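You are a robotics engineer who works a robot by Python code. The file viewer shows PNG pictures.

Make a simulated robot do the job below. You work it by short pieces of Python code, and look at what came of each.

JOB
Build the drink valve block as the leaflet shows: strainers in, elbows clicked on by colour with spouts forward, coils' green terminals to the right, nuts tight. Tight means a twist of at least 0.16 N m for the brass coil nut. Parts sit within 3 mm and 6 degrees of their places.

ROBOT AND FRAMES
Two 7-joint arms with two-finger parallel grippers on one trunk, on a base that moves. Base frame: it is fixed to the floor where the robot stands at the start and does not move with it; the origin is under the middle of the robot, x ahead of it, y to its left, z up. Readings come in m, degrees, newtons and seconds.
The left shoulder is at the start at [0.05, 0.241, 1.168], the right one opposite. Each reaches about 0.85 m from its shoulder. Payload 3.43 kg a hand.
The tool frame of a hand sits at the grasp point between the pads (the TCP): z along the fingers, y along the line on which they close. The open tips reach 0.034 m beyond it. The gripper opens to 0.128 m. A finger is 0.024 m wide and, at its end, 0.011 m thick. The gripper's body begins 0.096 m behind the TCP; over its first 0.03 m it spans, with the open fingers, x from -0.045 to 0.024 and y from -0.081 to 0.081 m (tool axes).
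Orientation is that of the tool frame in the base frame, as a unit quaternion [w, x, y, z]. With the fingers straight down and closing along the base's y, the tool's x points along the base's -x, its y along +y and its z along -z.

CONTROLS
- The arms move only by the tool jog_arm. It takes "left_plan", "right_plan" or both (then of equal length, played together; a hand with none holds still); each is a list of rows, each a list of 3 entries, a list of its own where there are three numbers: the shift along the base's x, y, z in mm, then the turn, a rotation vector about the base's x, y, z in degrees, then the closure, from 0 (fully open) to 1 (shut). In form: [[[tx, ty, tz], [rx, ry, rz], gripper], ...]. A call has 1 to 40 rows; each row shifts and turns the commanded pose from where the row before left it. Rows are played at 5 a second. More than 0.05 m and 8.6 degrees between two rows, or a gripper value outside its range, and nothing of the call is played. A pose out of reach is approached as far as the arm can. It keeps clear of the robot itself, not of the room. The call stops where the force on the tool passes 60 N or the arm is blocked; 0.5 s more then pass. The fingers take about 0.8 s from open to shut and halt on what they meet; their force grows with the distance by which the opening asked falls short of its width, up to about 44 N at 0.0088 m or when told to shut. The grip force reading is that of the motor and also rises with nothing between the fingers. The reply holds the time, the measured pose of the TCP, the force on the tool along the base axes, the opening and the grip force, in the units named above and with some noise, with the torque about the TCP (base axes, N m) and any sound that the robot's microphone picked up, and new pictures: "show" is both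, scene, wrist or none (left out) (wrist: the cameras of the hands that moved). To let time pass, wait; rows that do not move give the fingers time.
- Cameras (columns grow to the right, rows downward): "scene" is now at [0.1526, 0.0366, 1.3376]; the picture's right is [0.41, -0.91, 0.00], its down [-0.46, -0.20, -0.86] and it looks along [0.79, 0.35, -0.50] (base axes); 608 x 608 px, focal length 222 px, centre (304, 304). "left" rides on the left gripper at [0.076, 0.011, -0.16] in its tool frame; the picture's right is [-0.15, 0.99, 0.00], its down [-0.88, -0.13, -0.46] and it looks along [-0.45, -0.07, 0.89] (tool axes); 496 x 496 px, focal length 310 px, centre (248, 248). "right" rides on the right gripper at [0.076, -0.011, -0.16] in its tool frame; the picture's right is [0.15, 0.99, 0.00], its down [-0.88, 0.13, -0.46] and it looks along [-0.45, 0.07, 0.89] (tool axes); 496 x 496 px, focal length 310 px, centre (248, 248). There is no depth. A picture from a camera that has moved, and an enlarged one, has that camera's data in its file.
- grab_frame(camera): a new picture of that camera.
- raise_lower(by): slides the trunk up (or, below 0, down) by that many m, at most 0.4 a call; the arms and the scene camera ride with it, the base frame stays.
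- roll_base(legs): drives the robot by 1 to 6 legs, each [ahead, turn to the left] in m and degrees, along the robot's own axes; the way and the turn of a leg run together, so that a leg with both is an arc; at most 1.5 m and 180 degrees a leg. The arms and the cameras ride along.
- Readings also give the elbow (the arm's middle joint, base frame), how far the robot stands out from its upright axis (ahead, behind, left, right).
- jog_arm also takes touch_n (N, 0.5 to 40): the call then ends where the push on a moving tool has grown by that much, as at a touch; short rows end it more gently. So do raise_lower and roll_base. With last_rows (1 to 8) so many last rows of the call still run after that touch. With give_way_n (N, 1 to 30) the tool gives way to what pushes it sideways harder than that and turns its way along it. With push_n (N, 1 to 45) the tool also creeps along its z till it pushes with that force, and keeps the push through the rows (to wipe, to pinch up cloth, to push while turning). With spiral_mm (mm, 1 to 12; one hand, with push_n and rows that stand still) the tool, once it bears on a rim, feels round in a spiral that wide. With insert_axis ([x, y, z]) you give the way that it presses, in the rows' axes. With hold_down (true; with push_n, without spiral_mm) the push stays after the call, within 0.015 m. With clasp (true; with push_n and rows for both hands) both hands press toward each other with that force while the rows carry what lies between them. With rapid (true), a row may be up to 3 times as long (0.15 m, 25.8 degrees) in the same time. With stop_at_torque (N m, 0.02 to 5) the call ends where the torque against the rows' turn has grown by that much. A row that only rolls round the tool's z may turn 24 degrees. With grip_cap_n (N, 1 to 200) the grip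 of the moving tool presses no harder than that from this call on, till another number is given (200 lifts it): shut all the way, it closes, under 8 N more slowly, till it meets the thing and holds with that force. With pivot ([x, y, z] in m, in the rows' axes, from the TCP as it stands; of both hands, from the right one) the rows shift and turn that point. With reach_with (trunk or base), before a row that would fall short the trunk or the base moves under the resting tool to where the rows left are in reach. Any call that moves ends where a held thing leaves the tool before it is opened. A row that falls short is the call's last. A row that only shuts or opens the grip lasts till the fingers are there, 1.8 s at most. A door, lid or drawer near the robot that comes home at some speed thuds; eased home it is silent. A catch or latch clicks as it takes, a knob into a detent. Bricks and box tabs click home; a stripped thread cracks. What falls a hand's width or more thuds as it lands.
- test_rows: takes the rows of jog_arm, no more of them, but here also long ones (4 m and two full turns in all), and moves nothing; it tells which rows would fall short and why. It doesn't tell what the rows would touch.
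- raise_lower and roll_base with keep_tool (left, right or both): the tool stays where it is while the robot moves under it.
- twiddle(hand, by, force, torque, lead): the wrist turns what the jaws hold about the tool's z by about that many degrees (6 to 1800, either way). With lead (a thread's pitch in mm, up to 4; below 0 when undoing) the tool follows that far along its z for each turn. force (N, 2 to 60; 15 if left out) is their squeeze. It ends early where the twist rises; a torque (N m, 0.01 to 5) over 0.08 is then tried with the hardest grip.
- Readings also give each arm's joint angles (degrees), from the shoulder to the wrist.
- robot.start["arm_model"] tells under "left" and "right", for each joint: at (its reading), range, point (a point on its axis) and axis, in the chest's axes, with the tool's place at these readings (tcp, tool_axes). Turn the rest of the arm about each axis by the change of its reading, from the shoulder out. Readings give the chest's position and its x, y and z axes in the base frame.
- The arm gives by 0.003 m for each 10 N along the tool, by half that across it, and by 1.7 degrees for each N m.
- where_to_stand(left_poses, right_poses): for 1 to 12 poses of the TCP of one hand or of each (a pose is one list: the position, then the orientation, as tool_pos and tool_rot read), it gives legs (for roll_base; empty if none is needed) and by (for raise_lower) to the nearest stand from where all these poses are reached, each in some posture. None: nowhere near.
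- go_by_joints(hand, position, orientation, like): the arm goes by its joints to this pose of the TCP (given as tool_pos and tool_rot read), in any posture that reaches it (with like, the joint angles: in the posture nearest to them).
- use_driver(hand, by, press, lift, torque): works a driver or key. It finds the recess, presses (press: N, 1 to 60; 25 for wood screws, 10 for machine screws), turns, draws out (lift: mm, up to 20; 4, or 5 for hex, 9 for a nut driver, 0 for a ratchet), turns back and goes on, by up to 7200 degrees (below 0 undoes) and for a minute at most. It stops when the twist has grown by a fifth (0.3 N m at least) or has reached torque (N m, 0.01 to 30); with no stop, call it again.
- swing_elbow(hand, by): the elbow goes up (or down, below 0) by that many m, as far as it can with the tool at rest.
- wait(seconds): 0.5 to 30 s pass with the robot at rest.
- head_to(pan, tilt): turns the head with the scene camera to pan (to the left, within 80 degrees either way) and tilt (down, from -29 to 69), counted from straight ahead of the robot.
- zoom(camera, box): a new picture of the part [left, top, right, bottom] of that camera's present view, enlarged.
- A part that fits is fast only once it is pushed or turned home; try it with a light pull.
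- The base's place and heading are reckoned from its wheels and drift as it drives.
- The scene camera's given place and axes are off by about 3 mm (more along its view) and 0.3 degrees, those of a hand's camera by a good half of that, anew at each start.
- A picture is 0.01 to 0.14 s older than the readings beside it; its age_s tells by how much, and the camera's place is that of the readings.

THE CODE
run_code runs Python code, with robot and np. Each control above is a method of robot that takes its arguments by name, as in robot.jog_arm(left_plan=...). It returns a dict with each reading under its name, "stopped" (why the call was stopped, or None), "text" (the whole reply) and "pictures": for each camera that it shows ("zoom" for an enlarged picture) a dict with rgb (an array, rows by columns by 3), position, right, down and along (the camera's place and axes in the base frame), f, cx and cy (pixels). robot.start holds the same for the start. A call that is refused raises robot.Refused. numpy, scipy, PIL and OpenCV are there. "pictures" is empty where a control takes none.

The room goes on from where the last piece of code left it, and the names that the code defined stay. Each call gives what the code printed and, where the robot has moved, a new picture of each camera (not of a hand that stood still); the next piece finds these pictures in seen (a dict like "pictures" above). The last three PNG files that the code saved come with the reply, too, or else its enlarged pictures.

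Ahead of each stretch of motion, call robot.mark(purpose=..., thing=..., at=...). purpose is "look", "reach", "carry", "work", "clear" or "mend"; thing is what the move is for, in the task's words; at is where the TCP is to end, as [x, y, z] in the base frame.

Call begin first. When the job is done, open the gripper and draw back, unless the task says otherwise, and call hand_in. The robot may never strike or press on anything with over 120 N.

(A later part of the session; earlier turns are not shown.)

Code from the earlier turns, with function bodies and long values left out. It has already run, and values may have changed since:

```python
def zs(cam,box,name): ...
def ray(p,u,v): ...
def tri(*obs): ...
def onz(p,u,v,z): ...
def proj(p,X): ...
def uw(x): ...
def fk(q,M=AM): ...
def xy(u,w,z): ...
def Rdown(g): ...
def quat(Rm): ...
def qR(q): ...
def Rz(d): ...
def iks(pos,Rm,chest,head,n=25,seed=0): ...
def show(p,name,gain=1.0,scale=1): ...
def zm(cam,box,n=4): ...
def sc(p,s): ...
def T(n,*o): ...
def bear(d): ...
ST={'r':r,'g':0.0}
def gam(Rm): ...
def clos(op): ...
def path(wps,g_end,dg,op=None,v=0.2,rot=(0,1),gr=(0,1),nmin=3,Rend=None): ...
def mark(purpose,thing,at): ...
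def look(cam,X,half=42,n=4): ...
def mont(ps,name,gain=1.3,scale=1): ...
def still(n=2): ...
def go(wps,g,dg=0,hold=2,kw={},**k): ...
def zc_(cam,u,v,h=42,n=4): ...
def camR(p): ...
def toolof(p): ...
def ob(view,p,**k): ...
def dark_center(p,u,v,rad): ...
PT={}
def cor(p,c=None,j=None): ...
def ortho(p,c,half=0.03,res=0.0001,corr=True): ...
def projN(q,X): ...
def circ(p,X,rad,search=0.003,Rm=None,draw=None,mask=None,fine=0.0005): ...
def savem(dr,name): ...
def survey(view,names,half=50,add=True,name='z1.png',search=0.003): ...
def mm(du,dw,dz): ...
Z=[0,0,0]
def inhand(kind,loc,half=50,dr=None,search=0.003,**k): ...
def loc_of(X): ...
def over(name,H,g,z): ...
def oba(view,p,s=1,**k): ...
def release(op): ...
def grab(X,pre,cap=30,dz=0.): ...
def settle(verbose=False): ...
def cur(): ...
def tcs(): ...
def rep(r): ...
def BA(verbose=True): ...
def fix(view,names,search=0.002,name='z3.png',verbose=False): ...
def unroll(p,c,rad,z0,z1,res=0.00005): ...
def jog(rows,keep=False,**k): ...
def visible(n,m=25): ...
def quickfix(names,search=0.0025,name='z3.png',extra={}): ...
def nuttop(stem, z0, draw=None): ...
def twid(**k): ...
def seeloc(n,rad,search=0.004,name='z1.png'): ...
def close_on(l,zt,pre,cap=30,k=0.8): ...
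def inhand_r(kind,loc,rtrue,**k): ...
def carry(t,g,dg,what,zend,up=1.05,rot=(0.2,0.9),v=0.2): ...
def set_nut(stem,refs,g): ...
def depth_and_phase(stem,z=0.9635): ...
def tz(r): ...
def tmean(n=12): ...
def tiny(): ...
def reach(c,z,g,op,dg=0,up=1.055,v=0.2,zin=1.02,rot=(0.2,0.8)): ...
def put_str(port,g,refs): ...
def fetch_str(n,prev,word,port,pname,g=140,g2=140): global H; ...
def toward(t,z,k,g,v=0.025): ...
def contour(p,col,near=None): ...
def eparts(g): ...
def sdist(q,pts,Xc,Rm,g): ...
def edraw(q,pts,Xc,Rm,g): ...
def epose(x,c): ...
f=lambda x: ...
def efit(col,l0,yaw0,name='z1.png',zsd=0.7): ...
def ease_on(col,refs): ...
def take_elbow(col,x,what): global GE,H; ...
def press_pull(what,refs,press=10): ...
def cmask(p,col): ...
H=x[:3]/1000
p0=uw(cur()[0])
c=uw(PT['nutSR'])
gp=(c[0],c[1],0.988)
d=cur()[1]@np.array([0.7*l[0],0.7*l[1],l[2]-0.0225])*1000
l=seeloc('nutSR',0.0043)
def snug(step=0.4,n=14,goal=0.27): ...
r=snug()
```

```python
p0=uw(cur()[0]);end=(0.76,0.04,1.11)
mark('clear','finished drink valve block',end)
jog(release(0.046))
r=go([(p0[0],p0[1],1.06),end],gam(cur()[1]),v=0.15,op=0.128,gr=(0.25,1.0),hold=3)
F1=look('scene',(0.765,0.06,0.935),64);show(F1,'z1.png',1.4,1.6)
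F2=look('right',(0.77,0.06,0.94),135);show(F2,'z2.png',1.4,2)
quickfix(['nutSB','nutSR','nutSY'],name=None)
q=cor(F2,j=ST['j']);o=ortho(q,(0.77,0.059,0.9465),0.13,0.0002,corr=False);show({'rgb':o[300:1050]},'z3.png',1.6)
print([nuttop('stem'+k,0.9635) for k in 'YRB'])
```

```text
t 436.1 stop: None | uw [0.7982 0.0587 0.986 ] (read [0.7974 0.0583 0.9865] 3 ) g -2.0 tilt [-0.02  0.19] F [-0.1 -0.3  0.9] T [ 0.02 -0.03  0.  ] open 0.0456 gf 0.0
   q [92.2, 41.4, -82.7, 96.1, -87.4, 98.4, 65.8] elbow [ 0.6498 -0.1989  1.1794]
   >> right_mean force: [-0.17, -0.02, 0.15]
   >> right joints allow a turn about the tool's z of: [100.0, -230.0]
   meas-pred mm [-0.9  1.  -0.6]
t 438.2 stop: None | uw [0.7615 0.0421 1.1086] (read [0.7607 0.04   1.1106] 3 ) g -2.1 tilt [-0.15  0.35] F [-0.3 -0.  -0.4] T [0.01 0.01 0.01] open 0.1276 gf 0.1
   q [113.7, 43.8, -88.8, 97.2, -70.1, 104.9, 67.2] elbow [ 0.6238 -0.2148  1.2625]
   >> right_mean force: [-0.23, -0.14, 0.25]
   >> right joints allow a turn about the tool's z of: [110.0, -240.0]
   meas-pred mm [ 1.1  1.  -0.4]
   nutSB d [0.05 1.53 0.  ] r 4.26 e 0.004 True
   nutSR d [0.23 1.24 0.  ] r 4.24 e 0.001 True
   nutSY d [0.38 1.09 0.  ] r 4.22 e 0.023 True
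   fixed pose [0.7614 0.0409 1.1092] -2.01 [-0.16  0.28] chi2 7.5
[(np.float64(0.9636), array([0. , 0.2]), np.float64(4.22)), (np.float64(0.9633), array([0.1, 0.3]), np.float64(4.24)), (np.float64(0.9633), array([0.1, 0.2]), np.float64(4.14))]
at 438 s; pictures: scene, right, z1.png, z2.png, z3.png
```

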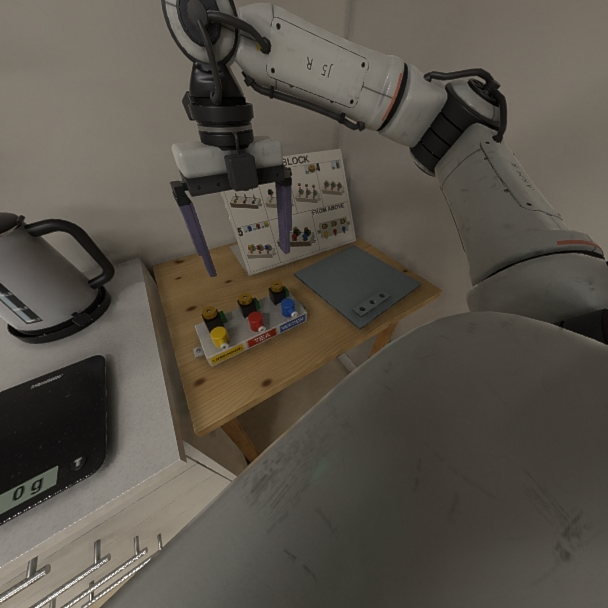

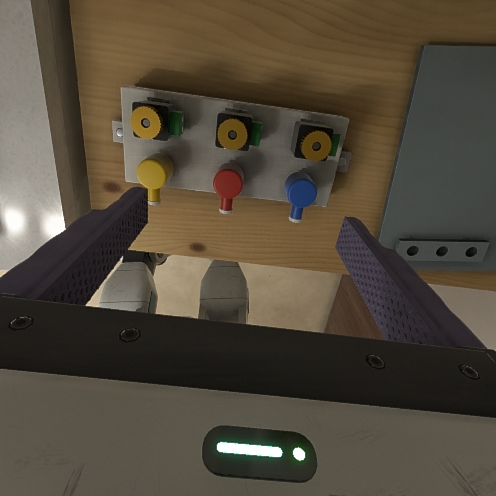

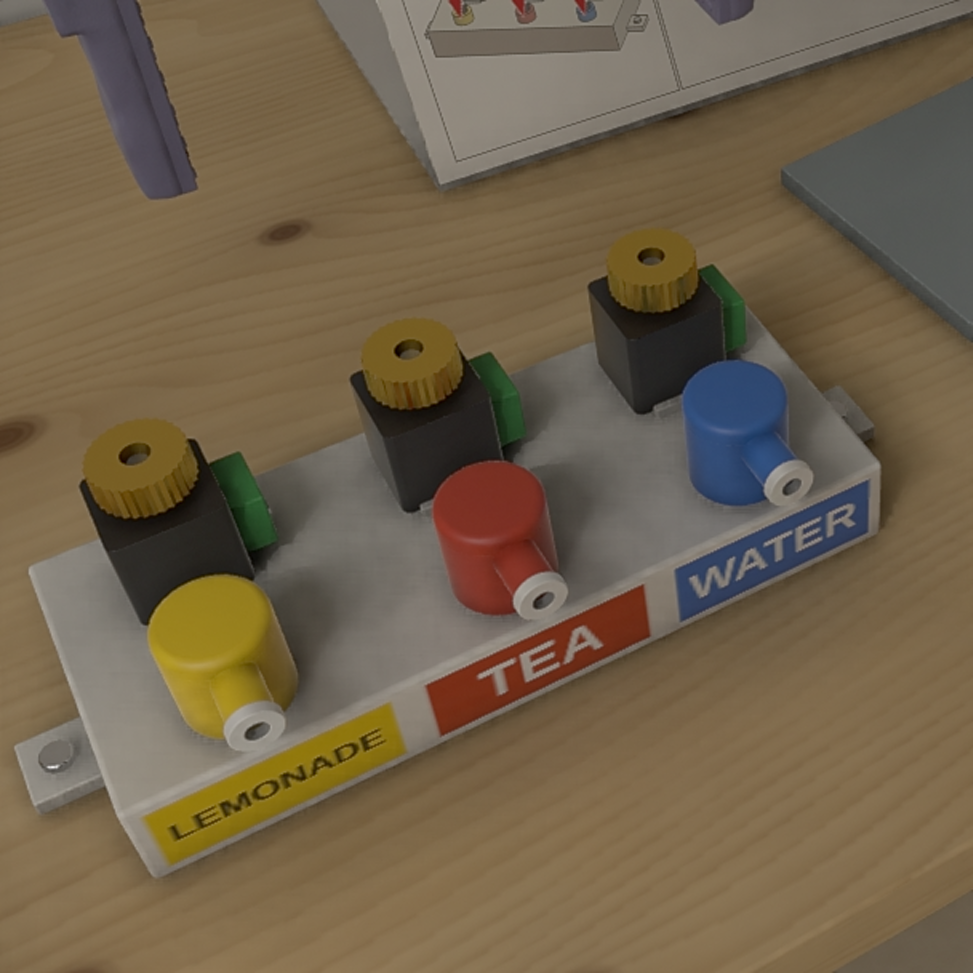

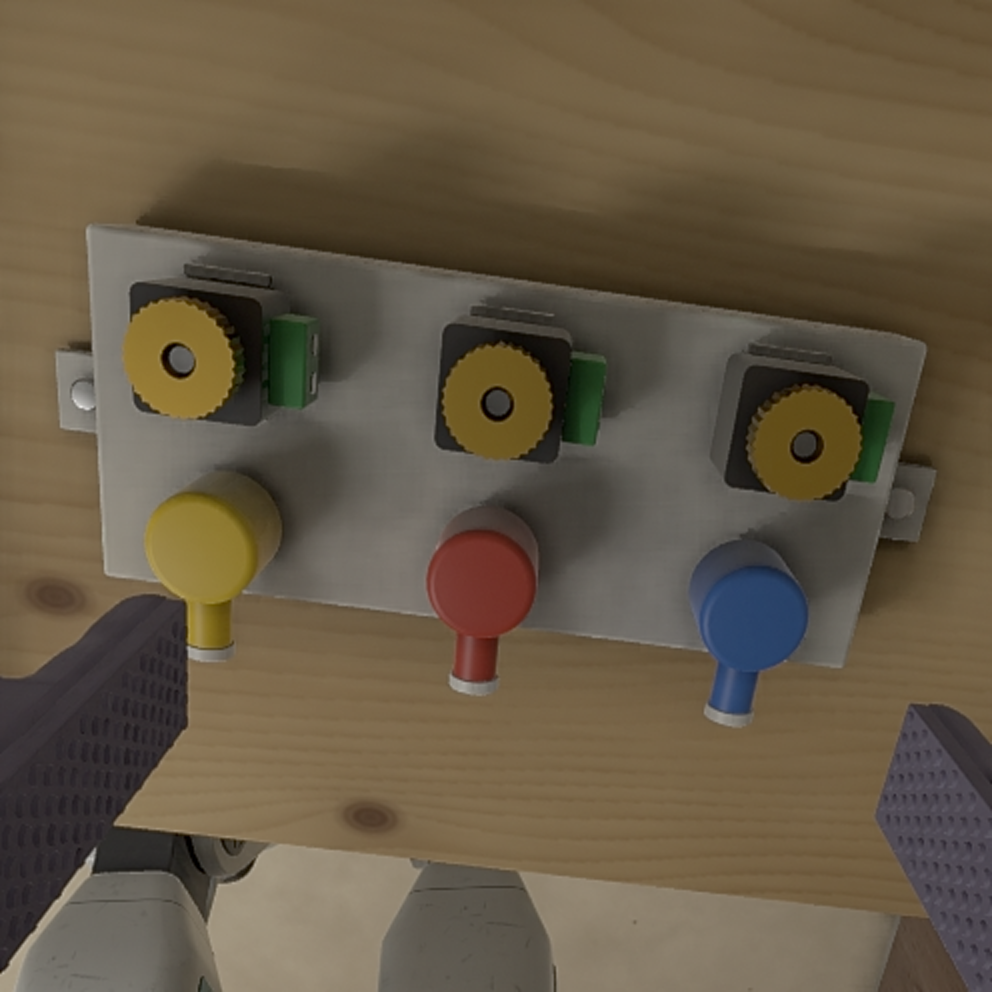

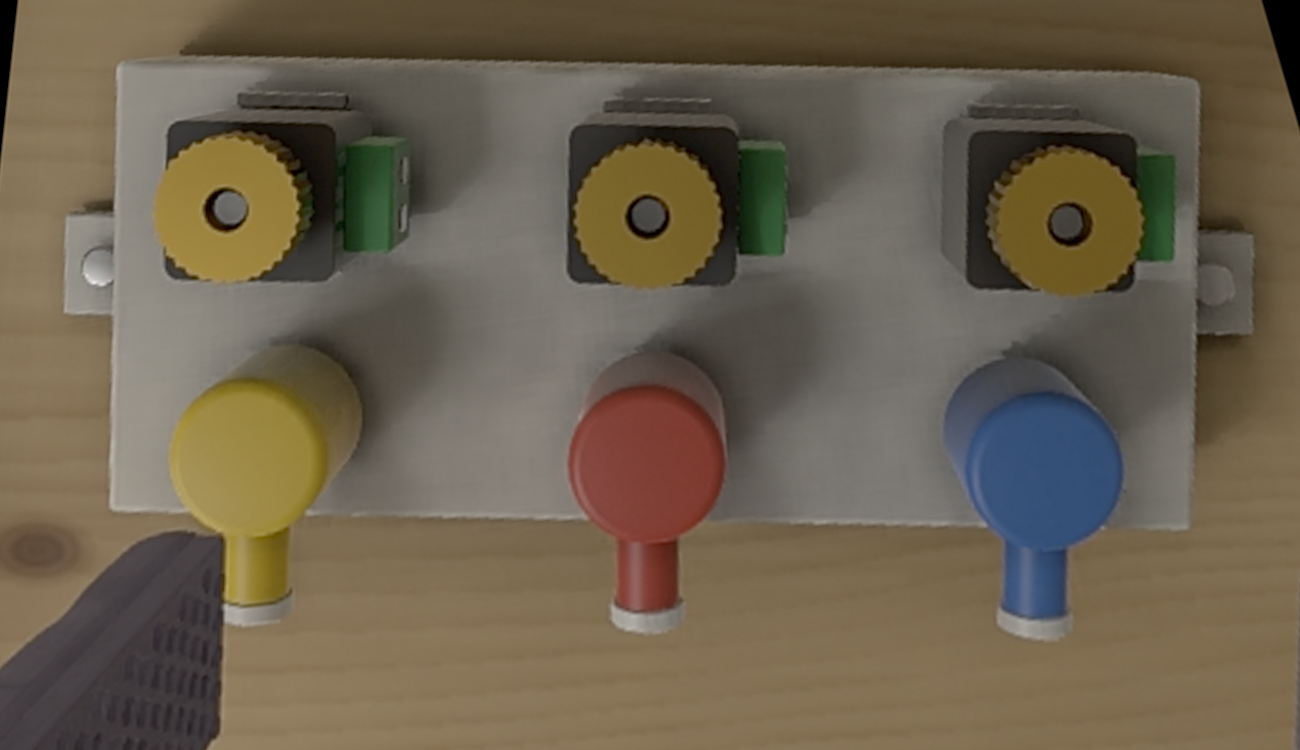

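Request:
hand_in()

```text
Handed in.
```

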